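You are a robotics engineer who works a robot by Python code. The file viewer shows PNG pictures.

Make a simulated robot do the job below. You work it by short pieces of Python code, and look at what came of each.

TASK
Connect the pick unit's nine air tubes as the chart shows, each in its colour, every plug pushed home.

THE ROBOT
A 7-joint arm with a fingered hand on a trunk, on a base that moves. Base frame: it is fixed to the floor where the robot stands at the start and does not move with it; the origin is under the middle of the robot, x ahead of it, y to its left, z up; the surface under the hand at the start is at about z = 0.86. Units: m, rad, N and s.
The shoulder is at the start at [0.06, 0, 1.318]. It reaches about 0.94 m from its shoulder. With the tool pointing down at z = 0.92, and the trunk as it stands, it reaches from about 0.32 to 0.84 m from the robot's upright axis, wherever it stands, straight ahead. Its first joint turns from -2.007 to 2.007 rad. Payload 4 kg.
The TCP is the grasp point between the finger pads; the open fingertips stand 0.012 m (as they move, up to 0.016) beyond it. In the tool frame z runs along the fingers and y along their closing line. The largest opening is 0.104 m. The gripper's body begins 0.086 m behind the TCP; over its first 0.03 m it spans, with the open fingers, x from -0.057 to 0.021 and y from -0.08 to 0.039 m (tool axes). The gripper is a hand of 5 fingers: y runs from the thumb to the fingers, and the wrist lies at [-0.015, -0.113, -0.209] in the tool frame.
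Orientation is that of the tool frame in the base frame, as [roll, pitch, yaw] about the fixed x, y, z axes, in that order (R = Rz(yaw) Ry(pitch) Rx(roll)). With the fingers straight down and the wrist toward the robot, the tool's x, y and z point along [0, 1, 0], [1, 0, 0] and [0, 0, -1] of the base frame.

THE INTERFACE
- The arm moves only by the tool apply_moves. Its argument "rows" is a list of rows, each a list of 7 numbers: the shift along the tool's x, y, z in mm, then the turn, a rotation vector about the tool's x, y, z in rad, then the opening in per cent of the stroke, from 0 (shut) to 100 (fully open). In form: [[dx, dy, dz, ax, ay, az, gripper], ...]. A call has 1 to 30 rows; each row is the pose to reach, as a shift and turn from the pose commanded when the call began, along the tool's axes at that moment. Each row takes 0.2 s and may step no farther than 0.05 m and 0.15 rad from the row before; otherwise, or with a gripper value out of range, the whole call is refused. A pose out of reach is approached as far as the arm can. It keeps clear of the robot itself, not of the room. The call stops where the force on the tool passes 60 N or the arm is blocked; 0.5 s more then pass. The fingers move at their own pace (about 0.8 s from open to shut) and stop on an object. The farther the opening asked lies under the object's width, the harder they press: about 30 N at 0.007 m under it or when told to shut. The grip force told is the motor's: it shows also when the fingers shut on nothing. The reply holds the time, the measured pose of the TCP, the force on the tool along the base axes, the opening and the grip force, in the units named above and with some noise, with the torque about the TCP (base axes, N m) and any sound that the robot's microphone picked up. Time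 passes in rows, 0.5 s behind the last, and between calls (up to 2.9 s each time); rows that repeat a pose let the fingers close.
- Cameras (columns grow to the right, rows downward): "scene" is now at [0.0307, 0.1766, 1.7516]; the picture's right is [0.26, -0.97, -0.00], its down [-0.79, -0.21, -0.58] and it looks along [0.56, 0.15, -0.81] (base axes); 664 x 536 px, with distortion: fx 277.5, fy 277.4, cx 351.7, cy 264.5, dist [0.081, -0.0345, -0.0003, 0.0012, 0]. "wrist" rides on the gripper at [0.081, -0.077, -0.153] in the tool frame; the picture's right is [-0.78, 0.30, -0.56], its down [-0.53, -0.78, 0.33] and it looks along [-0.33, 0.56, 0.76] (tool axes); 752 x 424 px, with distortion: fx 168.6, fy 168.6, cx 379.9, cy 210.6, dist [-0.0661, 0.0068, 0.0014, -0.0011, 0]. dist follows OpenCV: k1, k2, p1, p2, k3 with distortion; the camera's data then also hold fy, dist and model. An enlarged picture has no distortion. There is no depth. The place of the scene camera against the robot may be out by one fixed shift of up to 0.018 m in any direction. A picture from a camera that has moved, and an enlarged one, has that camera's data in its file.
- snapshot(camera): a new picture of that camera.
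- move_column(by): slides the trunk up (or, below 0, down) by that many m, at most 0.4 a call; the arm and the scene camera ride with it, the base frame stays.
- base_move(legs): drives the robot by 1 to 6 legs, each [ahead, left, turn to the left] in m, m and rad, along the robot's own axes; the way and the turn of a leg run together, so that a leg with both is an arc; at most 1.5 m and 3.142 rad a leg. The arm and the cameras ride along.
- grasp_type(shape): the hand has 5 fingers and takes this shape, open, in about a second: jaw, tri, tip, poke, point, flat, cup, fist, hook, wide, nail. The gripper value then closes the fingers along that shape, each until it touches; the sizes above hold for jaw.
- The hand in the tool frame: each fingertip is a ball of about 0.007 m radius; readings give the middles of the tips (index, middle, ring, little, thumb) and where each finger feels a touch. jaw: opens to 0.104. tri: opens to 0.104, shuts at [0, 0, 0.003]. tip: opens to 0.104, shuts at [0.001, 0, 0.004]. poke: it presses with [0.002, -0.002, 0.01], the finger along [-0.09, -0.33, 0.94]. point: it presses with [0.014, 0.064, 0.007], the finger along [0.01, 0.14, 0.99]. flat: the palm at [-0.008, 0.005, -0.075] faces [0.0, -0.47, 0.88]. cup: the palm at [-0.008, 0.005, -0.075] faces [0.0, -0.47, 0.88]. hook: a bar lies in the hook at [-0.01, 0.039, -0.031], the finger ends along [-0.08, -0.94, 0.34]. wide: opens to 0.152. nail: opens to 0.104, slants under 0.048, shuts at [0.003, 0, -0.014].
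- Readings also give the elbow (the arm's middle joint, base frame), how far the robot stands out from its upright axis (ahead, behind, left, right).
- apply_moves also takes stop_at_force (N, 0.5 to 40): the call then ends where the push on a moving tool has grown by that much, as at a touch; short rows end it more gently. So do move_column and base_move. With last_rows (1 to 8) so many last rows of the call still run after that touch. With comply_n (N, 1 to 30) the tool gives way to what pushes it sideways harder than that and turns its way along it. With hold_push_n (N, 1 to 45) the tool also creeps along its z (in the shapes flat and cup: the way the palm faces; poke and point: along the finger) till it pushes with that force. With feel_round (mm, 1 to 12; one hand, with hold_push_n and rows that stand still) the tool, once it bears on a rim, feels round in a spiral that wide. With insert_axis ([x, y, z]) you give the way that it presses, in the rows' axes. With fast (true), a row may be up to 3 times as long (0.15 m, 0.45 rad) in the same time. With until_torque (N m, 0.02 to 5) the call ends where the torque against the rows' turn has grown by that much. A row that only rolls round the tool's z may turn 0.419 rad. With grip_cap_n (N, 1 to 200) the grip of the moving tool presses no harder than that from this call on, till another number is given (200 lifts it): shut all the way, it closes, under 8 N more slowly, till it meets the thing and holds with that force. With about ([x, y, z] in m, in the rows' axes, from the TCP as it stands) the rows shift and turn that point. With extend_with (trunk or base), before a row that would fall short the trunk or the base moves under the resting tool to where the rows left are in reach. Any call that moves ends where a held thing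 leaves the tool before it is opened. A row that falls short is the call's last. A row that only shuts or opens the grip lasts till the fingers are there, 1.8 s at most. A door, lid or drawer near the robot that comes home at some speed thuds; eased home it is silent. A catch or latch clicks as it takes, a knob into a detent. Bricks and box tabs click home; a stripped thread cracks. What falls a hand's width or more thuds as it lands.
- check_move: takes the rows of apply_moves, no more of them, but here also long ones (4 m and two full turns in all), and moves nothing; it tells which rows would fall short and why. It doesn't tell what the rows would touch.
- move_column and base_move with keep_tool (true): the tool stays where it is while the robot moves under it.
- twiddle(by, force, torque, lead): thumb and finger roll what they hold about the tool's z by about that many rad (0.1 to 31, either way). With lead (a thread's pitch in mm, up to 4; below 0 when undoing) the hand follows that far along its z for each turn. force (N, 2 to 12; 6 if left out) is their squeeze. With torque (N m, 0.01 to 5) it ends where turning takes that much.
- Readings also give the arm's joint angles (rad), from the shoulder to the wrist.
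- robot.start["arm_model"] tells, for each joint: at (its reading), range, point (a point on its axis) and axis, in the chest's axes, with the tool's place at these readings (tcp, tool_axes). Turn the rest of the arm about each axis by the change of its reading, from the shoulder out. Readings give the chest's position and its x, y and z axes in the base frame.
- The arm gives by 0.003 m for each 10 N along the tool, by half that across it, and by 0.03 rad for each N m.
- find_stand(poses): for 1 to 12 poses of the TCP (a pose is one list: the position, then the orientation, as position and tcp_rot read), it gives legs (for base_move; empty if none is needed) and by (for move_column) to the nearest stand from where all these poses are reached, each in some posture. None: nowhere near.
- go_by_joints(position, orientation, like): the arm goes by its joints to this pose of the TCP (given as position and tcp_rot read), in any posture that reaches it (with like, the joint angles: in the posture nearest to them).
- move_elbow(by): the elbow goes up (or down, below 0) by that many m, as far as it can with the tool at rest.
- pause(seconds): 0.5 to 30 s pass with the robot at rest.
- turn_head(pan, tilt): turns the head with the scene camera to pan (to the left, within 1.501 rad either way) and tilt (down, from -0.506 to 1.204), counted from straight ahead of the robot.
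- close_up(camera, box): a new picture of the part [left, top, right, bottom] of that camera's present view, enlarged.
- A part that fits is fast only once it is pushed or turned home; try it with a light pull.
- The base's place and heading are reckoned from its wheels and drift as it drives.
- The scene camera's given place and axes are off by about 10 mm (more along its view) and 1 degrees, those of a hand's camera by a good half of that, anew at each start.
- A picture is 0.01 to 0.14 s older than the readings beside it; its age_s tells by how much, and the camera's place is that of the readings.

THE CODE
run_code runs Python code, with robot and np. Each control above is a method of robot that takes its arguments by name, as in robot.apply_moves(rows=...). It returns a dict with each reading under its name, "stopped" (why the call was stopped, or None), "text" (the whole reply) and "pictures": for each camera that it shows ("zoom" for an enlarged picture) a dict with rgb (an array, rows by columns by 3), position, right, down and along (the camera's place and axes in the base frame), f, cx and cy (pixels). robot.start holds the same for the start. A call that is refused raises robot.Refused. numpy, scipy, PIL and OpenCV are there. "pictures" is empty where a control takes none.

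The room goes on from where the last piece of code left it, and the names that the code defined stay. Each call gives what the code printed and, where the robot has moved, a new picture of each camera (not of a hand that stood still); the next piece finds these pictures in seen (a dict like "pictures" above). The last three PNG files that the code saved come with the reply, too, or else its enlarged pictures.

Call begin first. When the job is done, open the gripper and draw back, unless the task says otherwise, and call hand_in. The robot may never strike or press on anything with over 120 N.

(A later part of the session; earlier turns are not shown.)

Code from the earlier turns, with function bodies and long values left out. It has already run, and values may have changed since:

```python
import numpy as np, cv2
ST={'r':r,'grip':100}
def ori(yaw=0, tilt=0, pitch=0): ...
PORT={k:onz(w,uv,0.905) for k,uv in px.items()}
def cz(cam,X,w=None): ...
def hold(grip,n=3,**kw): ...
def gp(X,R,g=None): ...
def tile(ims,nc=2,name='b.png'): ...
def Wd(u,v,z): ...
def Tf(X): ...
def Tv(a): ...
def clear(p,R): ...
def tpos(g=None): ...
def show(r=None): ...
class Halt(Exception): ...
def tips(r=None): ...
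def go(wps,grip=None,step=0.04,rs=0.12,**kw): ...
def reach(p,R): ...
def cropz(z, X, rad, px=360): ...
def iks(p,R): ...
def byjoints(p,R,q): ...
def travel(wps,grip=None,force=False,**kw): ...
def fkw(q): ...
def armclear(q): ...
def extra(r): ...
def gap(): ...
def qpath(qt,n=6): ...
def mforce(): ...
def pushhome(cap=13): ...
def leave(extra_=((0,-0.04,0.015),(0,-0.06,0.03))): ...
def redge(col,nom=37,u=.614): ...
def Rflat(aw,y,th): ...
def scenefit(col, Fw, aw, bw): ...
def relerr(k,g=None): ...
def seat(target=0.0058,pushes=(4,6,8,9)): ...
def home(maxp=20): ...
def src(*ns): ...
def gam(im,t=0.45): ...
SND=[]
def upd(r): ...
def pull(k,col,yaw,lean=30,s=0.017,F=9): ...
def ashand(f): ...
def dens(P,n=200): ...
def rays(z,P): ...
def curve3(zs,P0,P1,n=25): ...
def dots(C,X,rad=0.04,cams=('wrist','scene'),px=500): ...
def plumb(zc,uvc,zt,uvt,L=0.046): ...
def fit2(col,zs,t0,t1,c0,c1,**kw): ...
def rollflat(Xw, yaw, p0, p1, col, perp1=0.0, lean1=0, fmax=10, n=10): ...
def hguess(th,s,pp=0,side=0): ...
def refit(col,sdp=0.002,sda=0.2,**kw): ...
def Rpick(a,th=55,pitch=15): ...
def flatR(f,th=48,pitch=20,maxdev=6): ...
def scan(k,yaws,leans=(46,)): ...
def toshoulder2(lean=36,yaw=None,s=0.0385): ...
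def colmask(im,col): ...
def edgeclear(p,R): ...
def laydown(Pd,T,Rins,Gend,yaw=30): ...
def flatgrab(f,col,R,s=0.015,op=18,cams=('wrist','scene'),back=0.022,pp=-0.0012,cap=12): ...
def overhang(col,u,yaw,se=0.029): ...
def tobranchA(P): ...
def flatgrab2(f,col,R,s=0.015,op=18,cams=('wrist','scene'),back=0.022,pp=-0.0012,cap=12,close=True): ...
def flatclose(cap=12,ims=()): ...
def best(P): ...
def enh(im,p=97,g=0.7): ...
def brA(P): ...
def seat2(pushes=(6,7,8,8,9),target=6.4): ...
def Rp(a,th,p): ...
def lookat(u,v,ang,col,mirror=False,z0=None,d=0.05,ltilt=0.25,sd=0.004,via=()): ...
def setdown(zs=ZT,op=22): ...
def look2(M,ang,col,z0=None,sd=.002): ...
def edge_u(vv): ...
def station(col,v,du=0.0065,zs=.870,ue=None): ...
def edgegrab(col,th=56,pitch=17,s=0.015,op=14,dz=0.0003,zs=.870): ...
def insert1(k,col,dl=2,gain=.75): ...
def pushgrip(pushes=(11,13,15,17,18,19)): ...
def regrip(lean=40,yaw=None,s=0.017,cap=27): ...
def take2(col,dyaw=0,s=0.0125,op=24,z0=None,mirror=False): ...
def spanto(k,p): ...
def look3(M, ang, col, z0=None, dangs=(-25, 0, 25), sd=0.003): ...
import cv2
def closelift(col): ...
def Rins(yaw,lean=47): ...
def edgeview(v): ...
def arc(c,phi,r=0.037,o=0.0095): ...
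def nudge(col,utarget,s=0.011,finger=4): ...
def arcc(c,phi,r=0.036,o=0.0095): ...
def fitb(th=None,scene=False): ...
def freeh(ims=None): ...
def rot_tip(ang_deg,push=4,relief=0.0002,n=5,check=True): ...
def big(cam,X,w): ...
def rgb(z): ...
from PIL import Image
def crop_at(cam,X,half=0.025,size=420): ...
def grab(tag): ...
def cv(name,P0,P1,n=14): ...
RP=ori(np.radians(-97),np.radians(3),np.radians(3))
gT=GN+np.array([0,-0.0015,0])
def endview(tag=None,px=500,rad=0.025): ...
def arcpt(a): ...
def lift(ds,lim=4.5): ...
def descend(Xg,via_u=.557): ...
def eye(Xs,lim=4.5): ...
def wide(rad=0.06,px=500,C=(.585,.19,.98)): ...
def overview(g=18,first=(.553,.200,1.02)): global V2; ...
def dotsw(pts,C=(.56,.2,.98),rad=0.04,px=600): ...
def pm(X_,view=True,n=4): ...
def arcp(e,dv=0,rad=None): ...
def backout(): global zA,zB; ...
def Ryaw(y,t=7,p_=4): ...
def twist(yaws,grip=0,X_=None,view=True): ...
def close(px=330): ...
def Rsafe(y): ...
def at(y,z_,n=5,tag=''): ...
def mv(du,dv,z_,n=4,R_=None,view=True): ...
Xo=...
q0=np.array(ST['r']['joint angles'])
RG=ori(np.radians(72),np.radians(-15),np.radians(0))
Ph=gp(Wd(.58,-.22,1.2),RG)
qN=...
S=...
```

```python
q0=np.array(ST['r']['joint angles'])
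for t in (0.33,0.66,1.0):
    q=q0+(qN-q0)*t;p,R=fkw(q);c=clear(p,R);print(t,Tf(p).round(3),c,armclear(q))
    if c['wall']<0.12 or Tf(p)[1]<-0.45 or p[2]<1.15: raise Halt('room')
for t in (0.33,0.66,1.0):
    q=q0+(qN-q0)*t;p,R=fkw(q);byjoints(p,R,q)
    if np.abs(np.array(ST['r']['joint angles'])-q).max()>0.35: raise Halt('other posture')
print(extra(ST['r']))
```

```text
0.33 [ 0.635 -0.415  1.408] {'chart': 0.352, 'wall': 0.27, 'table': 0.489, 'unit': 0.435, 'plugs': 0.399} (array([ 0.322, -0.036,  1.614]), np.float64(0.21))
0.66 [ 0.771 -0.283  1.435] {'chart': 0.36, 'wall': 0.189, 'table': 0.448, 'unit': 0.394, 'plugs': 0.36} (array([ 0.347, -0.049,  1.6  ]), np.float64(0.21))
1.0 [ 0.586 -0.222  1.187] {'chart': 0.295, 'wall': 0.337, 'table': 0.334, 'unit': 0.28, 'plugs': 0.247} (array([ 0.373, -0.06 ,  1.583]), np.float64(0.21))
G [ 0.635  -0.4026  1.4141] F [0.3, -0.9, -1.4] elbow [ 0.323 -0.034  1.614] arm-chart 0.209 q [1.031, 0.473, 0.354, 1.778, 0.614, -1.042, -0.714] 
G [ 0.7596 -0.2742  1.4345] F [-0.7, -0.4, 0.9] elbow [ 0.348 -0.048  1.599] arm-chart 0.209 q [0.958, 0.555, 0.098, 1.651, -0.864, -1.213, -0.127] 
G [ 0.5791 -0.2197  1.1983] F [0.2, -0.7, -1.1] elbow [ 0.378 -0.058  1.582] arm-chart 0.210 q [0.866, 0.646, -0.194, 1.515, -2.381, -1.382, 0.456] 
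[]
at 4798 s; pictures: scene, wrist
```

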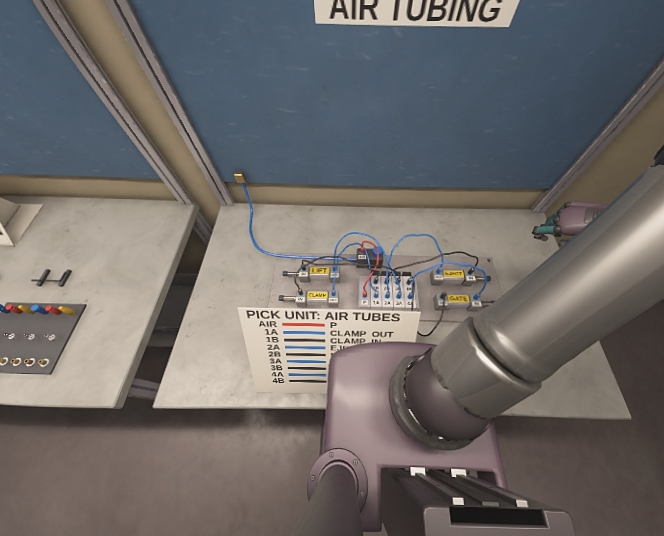

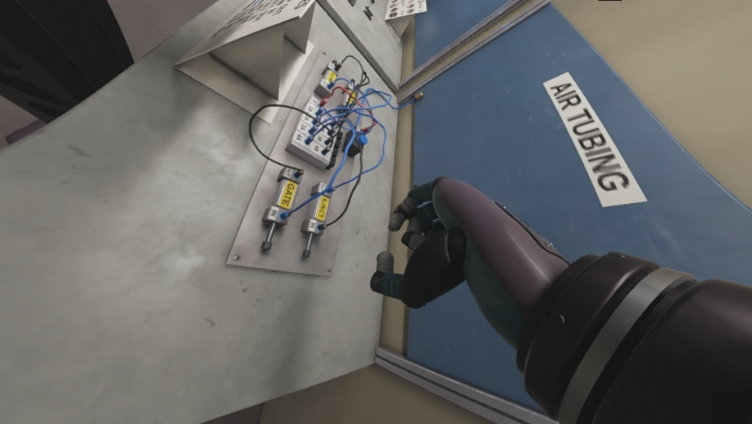

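```python
travel([gp(Wd(.49,-.10,1.17),RG,gT),gp(Wd(.475,-.045,1.10),RG,gT)],grip=22,stop_at_force=4,step=0.025)
for X_ in ((.48,-.042,1.0),(.495,-.040,.945)):
    r=go([gp(Wd(*X_),RG,gT)],grip=22,stop_at_force=3,step=0.01)
    if r['stopped']: show();raise Halt(r['stopped'])
upd(robot.pause(seconds=1));show();F0=mforce().copy()
z1,im1=dotsw(list(Xo[:9])+[Tf(PORT['GO'])],C=(.51,-.043,.925),rad=0.055,px=700);tile([im1],1)
```

```text
G [ 0.4952 -0.0372  0.9457] F [-0.8, -0.1, -0.1] elbow [ 0.416 -0.136  1.487] arm-chart 0.147 q [0.942, 1.009, 0.035, 2.11, -1.888, -0.668, -0.367]
at 4817 s; pictures: scene, wrist, b.png
```

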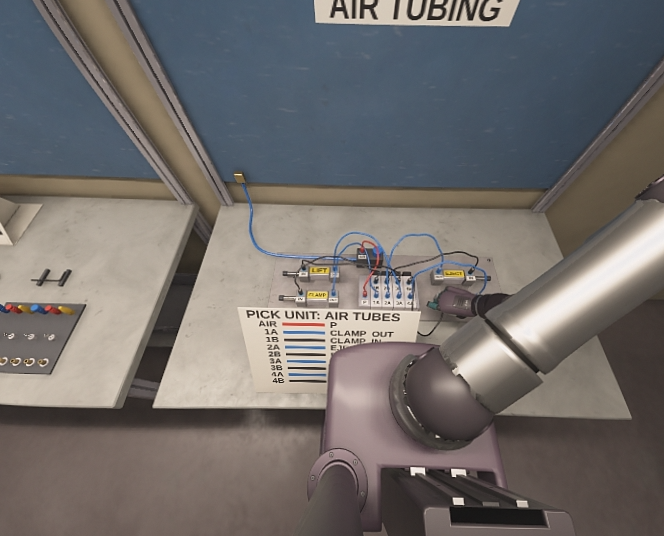

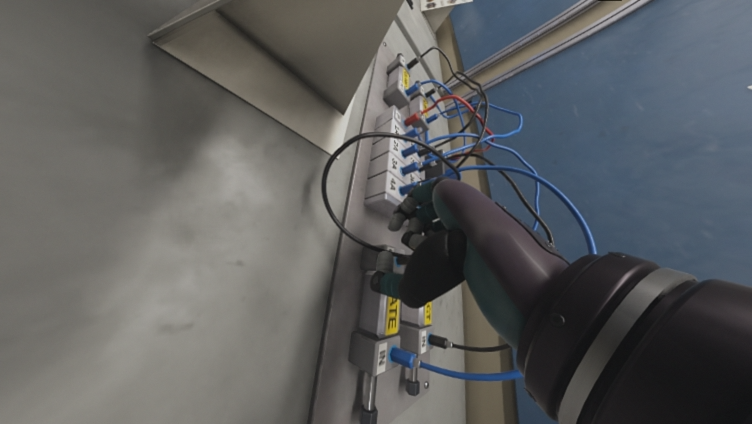

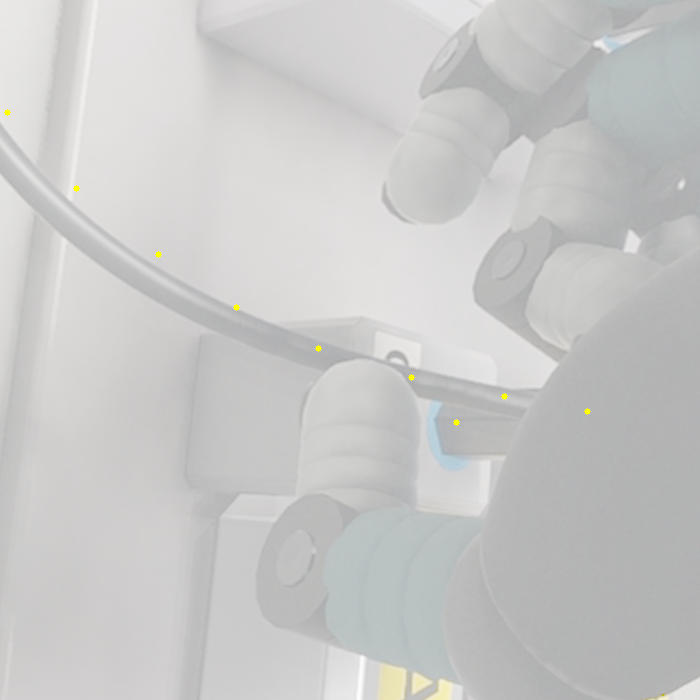

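```python
r=go([gp(Wd(.499,-.0425,.906),RG,gT)],grip=22,stop_at_force=2.5,step=0.005);print(r['stopped'],Tf(tpos(gT)).round(4))
if r['stopped']: raise Halt('touch')
def gv(px=450,C=(.525,-.045,.955),rad=0.075): 
    C=Wd(*C);return cropz(cz('wrist',C,w=330),C,rad,px=px)['rgb']
hold(0,4,grip_cap_n=12);hold(0,3);tips();print(gap(),Tv(mforce()-F0).round(2));ims=[gv()]
ROOT=np.array([.554,-.0485,.946])
def garc(a,rad=0.058):
    # angle a: 0 = toward the robot, 90 = up; tips sit 7 mm on the inner (lower/rear) side of the tube
    a=np.radians(a);d=np.array([-np.cos(a),0,np.sin(a)]);n=np.array([-np.sin(a),0,-np.cos(a)])
    return ROOT+rad*d+0.007*n+np.array([0,0.006*max(0,1-np.degrees(a)/90),0])
def gm(X_,view=True,lim=4):
    r=go([gp(Wd(*X_),RG,gT)],grip=0,step=0.004,stop_at_force=3.5);hold(0,3);f=Tv(mforce()-F0)
    print(np.round(X_,3),'STOP' if r['stopped'] else '',f.round(2),'gap %.1f'%gap())
    if view: ims.append(gv())
    return not r['stopped'] and np.linalg.norm(f)<lim
for X_ in ((.496,-.0425,.925),(.496,-.043,.945)):
    if not gm(X_): break
tile(ims,3)
```

```text
None [ 0.4995 -0.0439  0.9052]
w 0.0 gf 11.7 F [-0.2, 0.4, 0.9] i [3.8, 4.1, -13.8] t [3.6, -10.1, -14.5] touch None None 
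14.218649724921141 [ 0.17  0.26 -0.18]
[ 0.496 -0.042  0.925]  [-1.5   0.24 -0.56] gap 14.2
[ 0.496 -0.043  0.945]  [-1.01 -0.12 -0.13] gap 14.2
at 4828 s; pictures: scene, wrist, b.png
```

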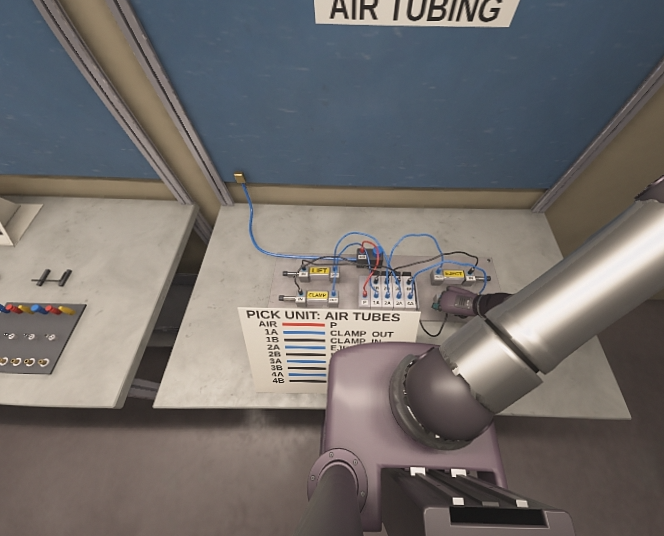

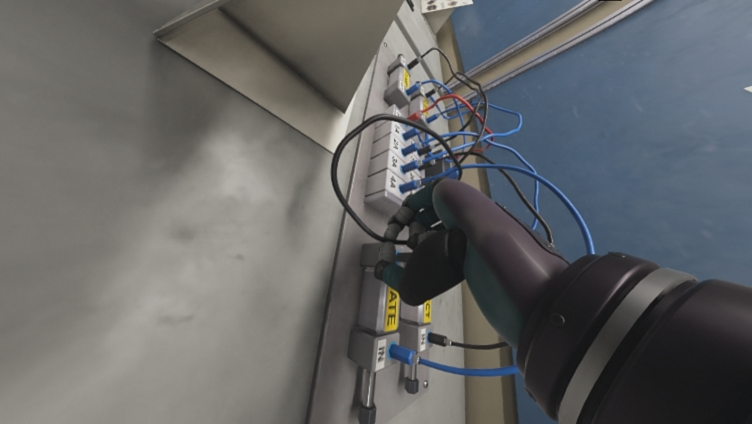

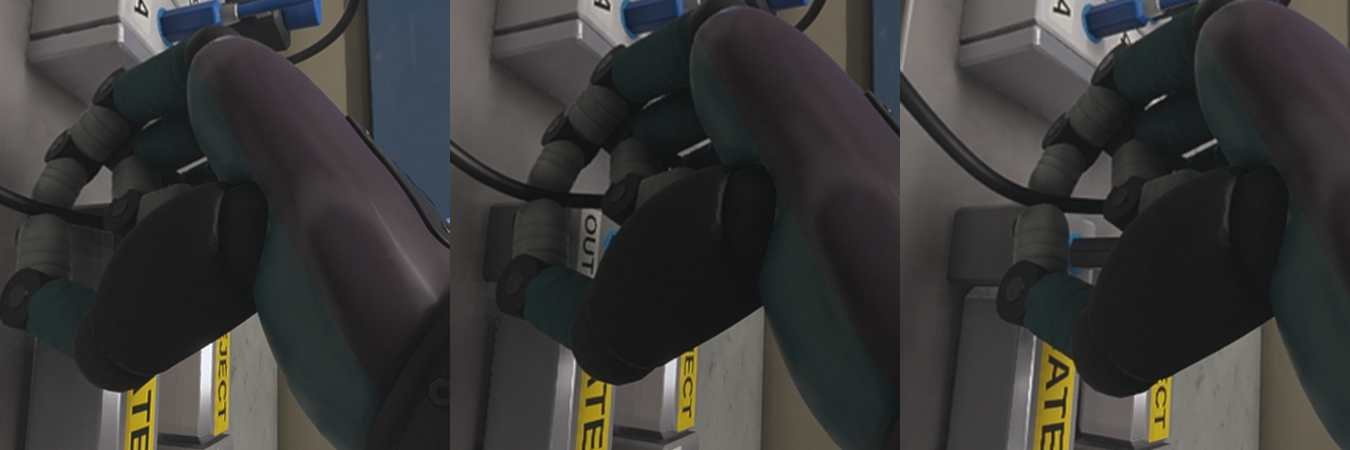

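```python
def garc(a,rad=0.063):
    return ROOT+rad*np.array([-np.cos(np.radians(a)),0,np.sin(np.radians(a))])+np.array([0,0.005*max(0,1-a/90),0])
ims=[]
for a in (18,36,54,72,90):
    if not gm(garc(a),view=a in (36,72,90)) or gap()<12: break
tile(ims,3);show()
```

```text
[ 0.494 -0.044  0.965]  [ 0.25  0.05 -0.63] gap 14.2
[ 0.503 -0.046  0.983]  [ 0.25 -0.06 -1.09] gap 14.2
[ 0.517 -0.046  0.997]  [ 0.87  0.23 -1.53] gap 14.2
[ 0.535 -0.048  1.006]  [ 0.36  0.   -2.28] gap 14.2
[ 0.554 -0.048  1.009]  [-0.31 -0.06 -2.21] gap 14.2
G [ 0.5538 -0.0467  1.0086] F [-0.4, 0.4, -2.2] elbow [ 0.423 -0.078  1.541] arm-chart 0.176 q [0.789, 0.826, -0.002, 2.053, -2.005, -0.764, -0.04]
at 4839 s; pictures: scene, wrist, b.png
```

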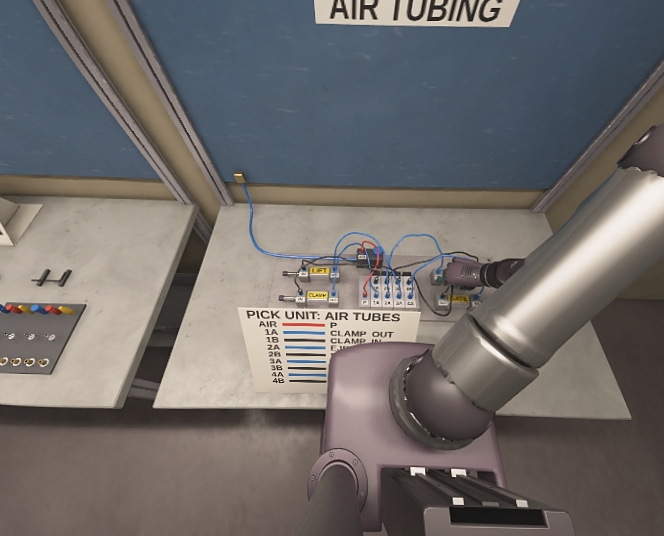

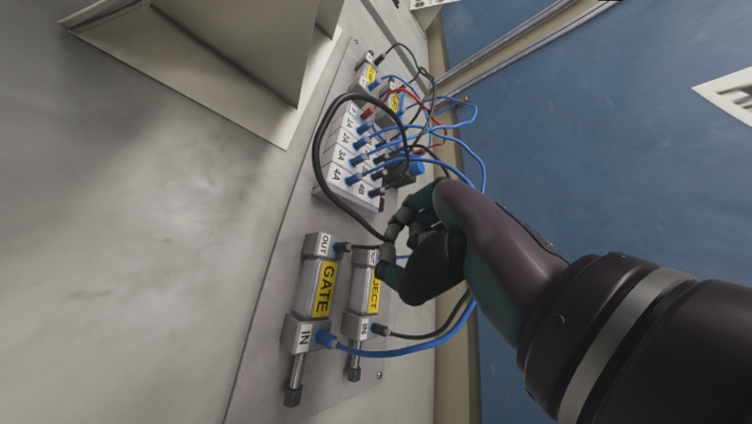

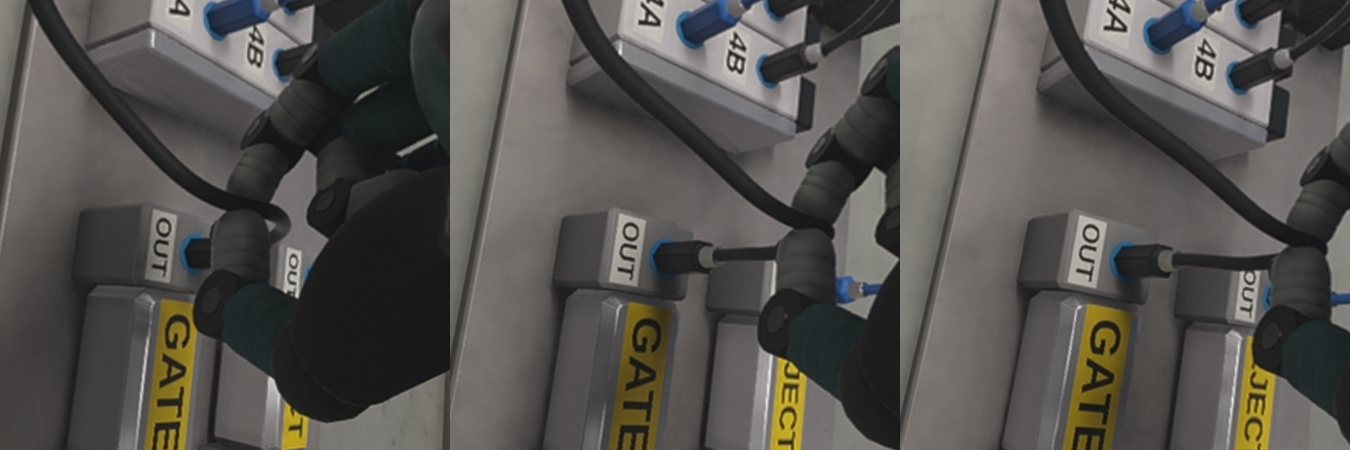

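```python
ims=[]
gm(garc(96,rad=0.060),view=False)
hold(8,5);print(Tv(mforce()-F0).round(2));ims.append(gv())
hold(45,5);upd(robot.pause(seconds=1.5));print(Tv(mforce()-F0).round(2));ims.append(gv())
tile(ims,2)
```

```text
[ 0.56  -0.048  1.006]  [-0.32 -0.01 -0.59] gap 14.2
[-0.21  0.01 -0.25]
[-0.08 -0.02  0.02]
at 4845 s; pictures: scene, wrist, b.png
```

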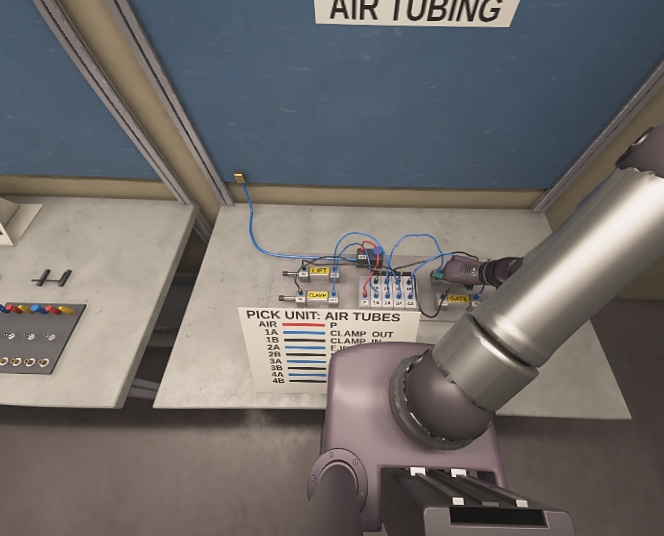

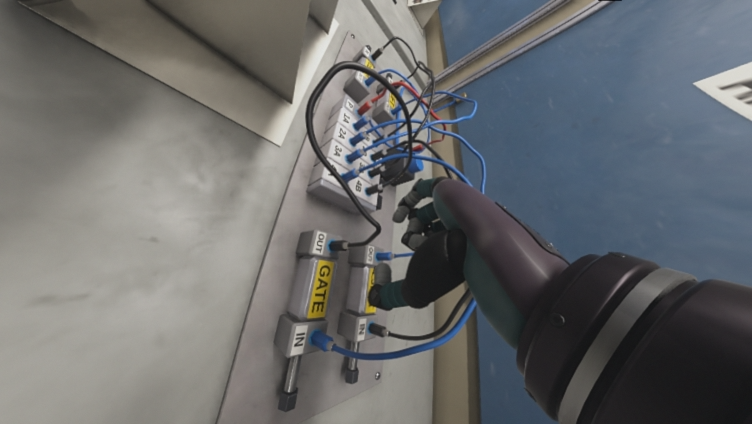

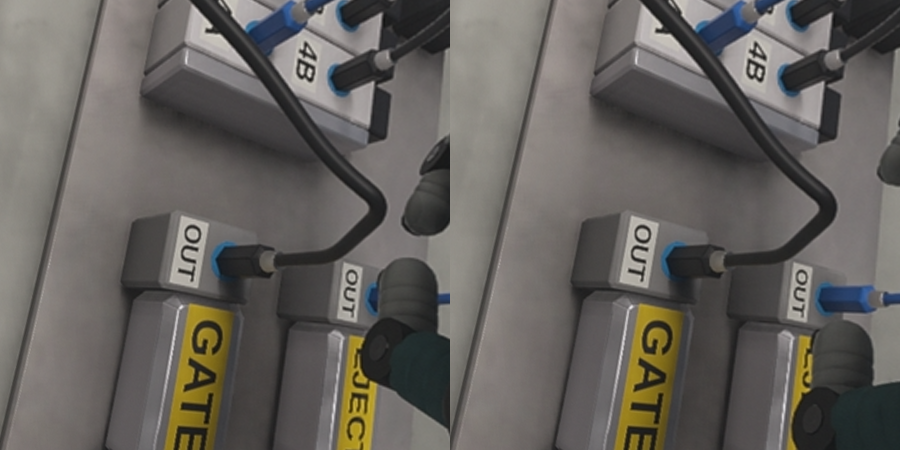

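```python
for X_ in ((.55,-.068,1.018),(.515,-.085,1.035),(.47,-.11,1.07),(.46,-.14,1.17)):
    r=go([gp(Wd(*X_),RG,gT)],grip=45,stop_at_force=3,step=0.008);print(r['stopped'],Tv(mforce()-F0).round(1))
    if r['stopped']: show();raise Halt(r['stopped'])
upd(robot.pause(seconds=1));show()
z=cz('wrist',Wd(.58,.05,.97),w=260);Image.fromarray(z['rgb']).save('v0.png')
z=cz('scene',Wd(.58,.05,.97),w=130);Image.fromarray(z['rgb']).save('v1.png')
```

```text
None [ 0.1 -1.  -0. ]
None [-0.3  0.3 -1. ]
None [0.2 0.5 0.2]
None [ 0.3  0.7 -0. ]
G [ 0.4612 -0.1383  1.1697] F [0.3, -0.1, -0.1] elbow [ 0.325 -0.009  1.622] arm-chart 0.209 q [0.932, 0.414, -0.257, 2.011, -2.416, -1.239, 0.182]
at 4858 s; pictures: scene, wrist, v0.png, v1.png
```

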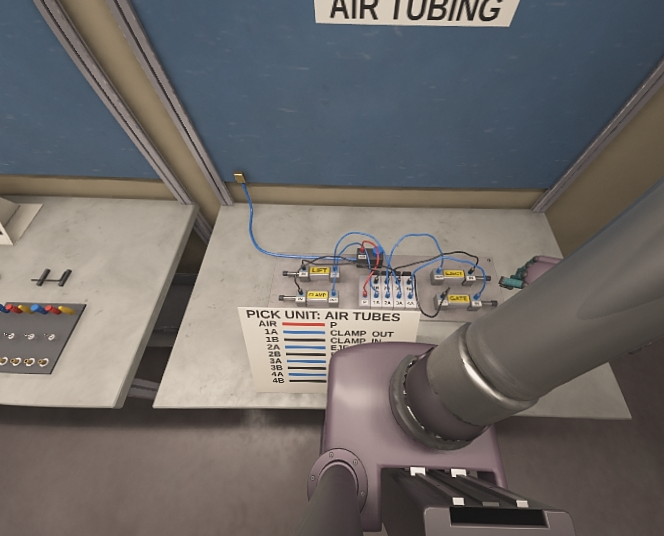

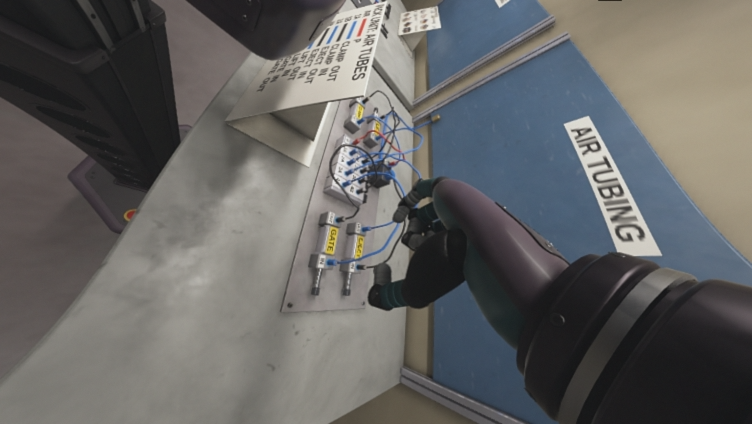

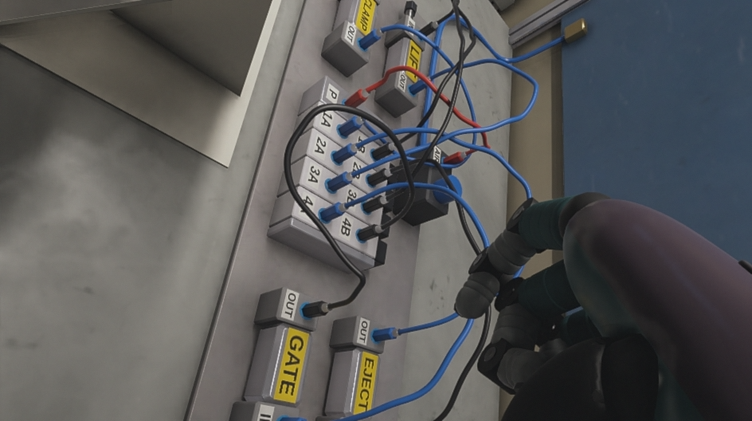

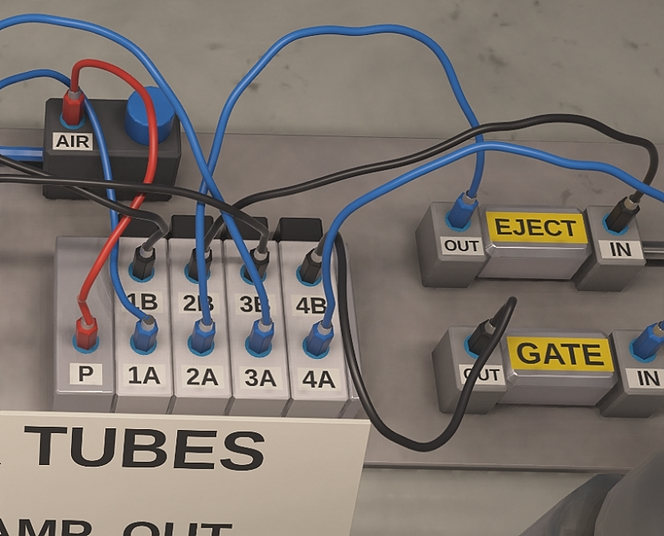

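```python
z=robot.close_up(camera='wrist',box=[200,0,440,135])['pictures']['zoom'];Image.fromarray(np.rot90(z['rgb'],1).copy()).save('v0.png')
order=['AIR','P','A1','CO','B1','CI','A2','EO','B2','EI','A3','LO','B3','LI','A4','GI','B4','GO']
for cam,fn in (('scene','v1.png'),('wrist','v2.png')):
    ims=[]
    for k in order:
        X_=PORT[k]+[0,0,0.018];im=cropz(cz(cam,X_),X_,0.028,px=250)['rgb'].copy();cv2.putText(im,k,(4,22),0,0.8,(255,255,0),2);ims.append(im)
    Image.fromarray(np.vstack([np.hstack(ims[i:i+6]) for i in (0,6,12)])).save(fn)
```

```text
at 4858 s; pictures: v0.png, v1.png, v2.png
```

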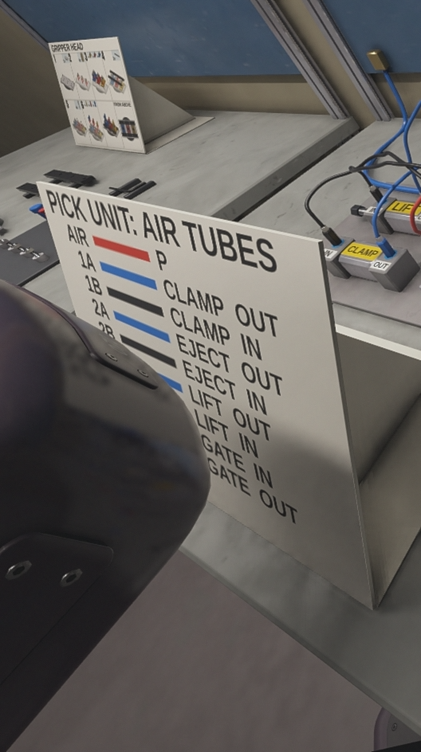

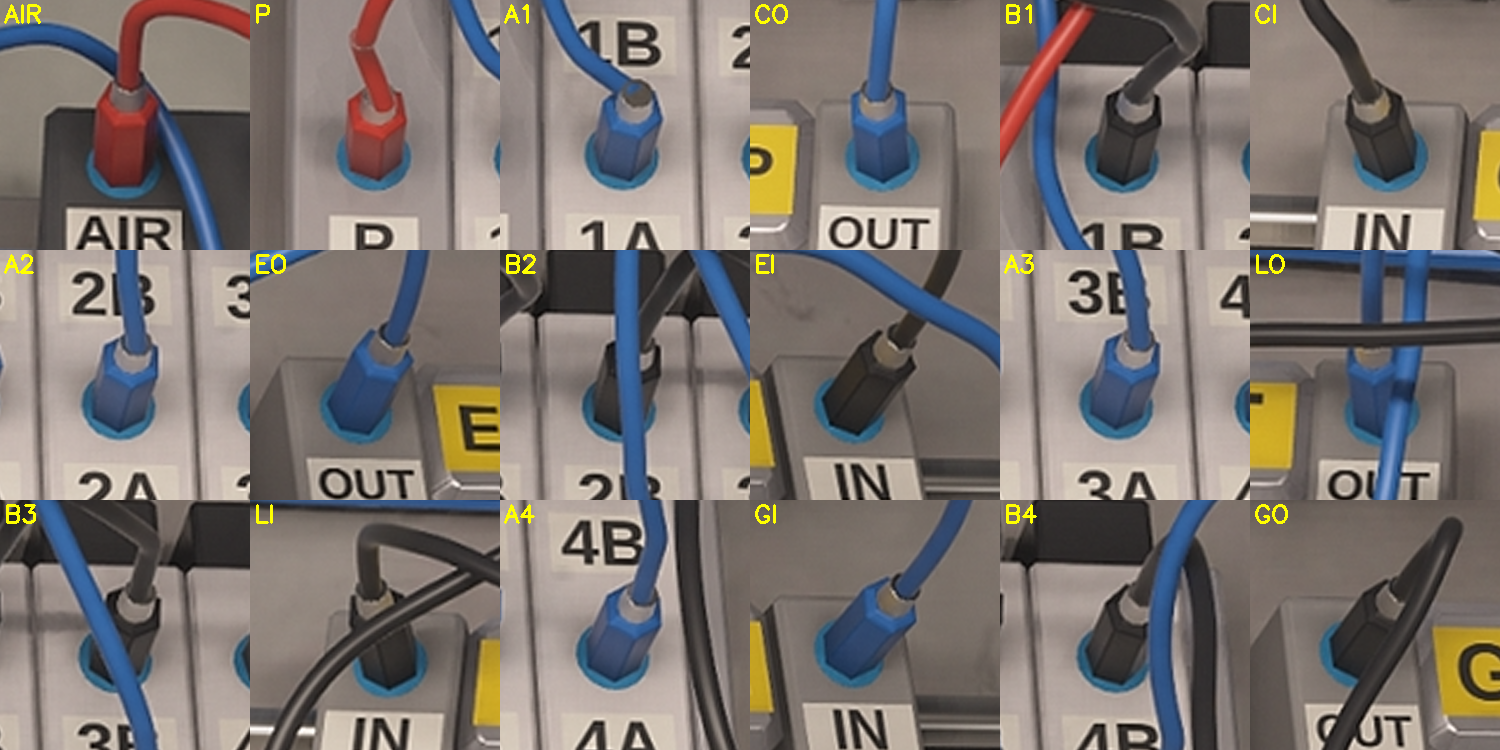

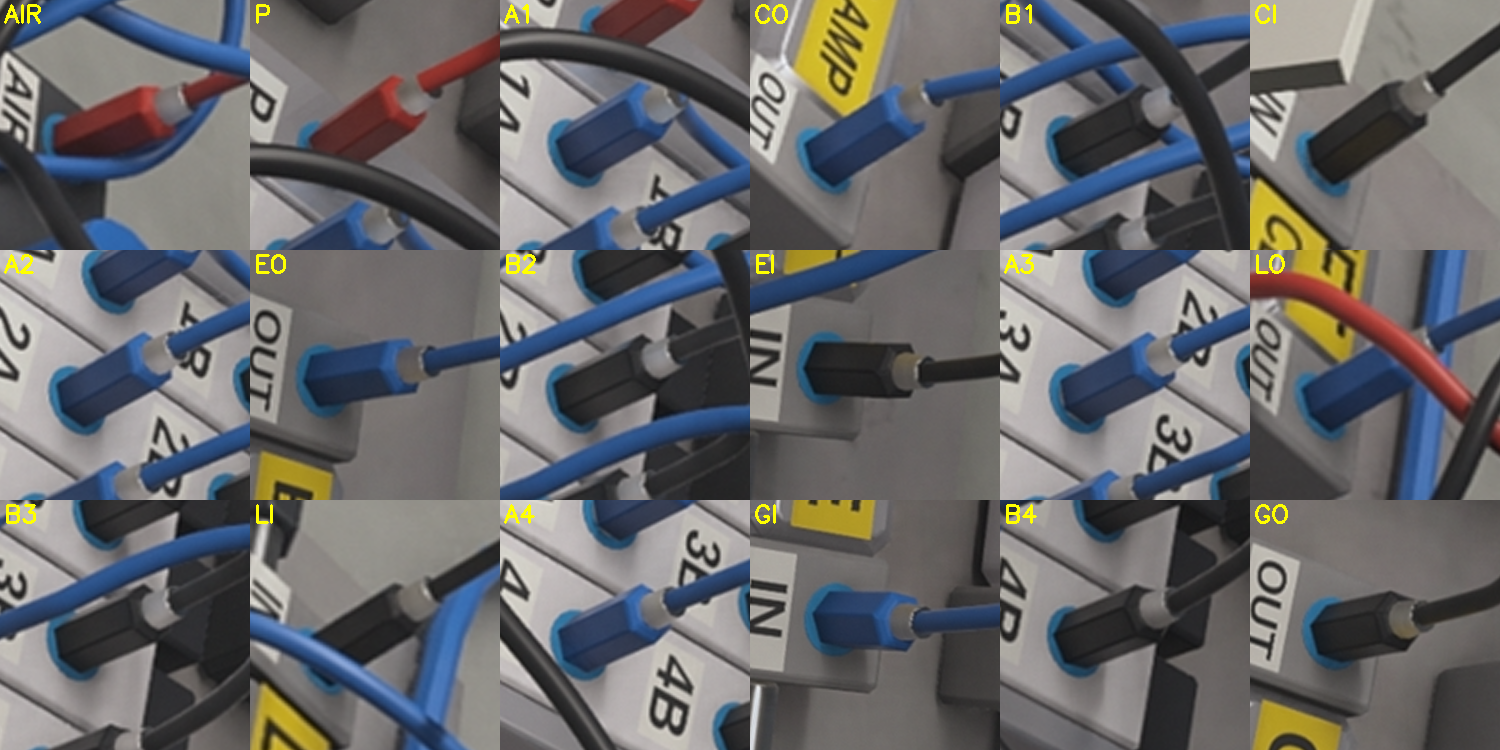

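```python
ims=[];Cc=Wd(.553,.198,.958)
def two():
    return [cropz(cz(c,Cc),Cc,0.025,px=450) for c in ('scene','wrist')]
a=two();upd(robot.pause(seconds=30));upd(robot.pause(seconds=30));b=two()
tile([z['rgb'] for z in a+b],2)
```

```text
at 4918 s; pictures: scene, wrist, b.png
```

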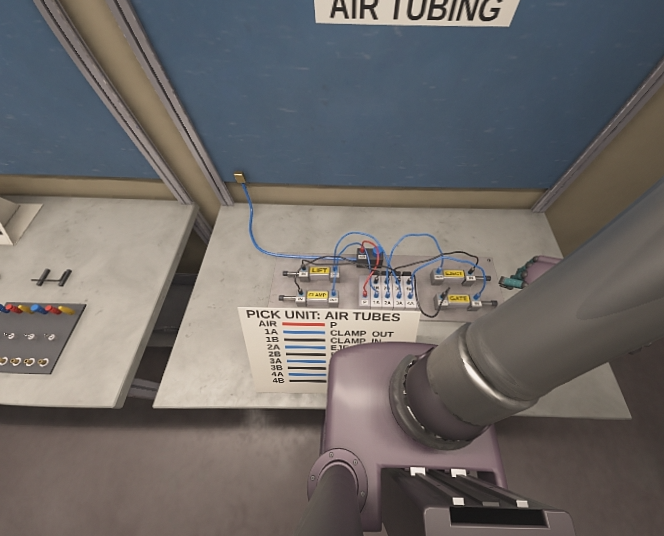

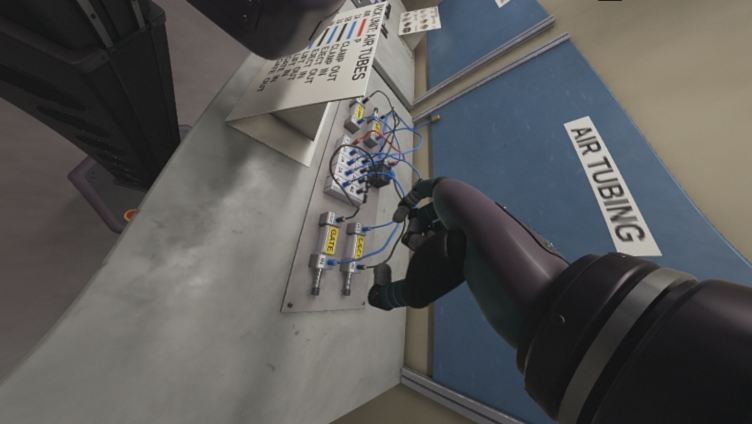

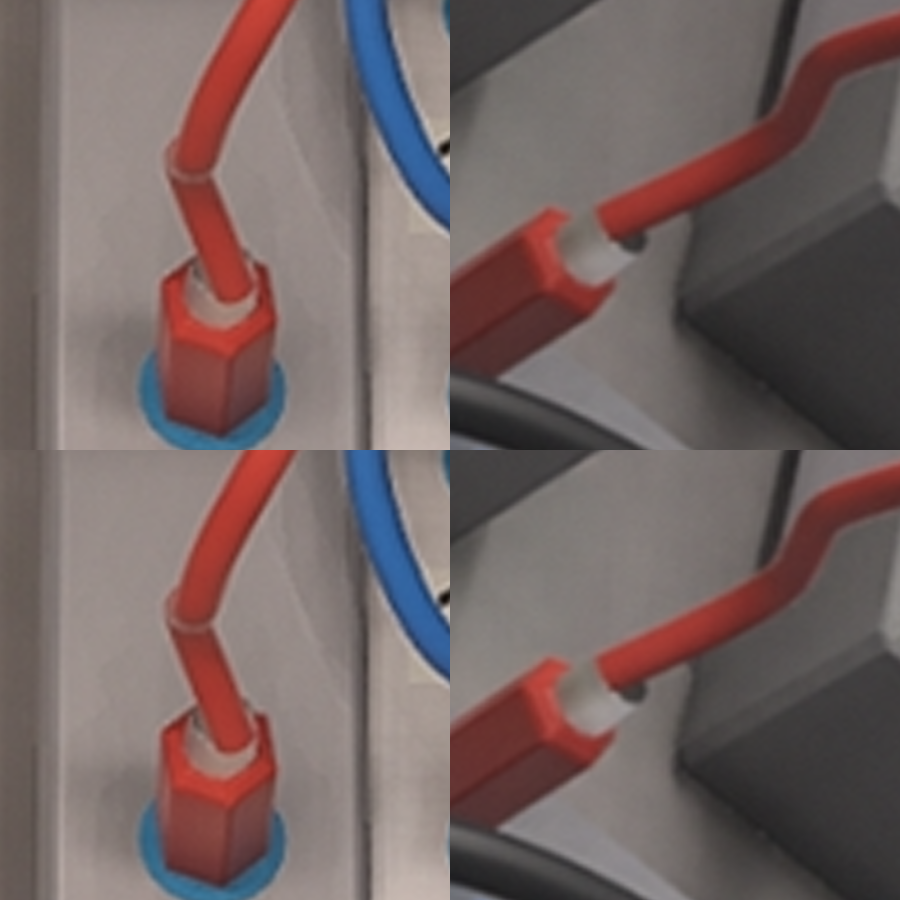

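```python
travel([gp(Wd(.52,-.26,1.22),RG,gT)],grip=45,stop_at_force=4,step=0.03)
hold(100,5);upd(robot.pause(seconds=2));show();print(ST['r']['gripper_width'],extra(ST['r']),SND[-3:])
z=cz('scene',Wd(.61,.125,.94),w=250);Image.fromarray(z['rgb']).save('v0.png')
```

```text
G [ 0.5187 -0.2575  1.22  ] F [-0.7, 0.4, 0.4] elbow [ 0.359 -0.068  1.585] arm-chart 0.210 q [0.97, 0.632, -0.248, 1.475, -2.426, -1.513, 0.372] 
0.0993 [] [(3836.9, 'heard: snap'), (4040.7, 'heard: snap'), (4282.9, 'heard: snap')]
at 4932 s; pictures: scene, wrist, v0.png
```

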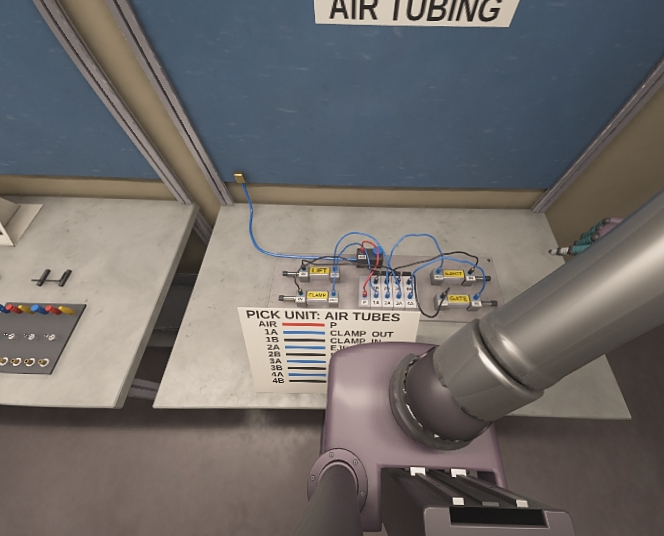

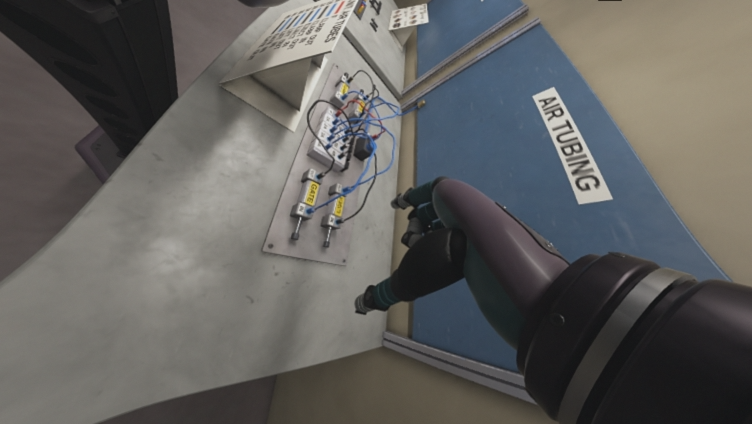

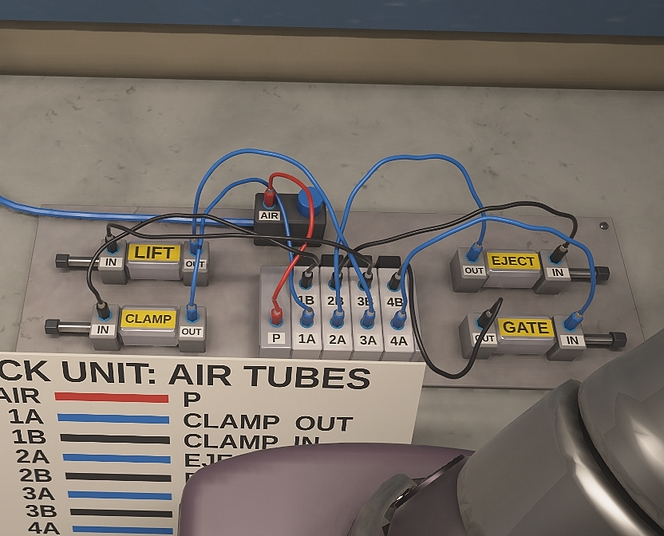

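Request:
hand_in()

```text
Handed in.
```

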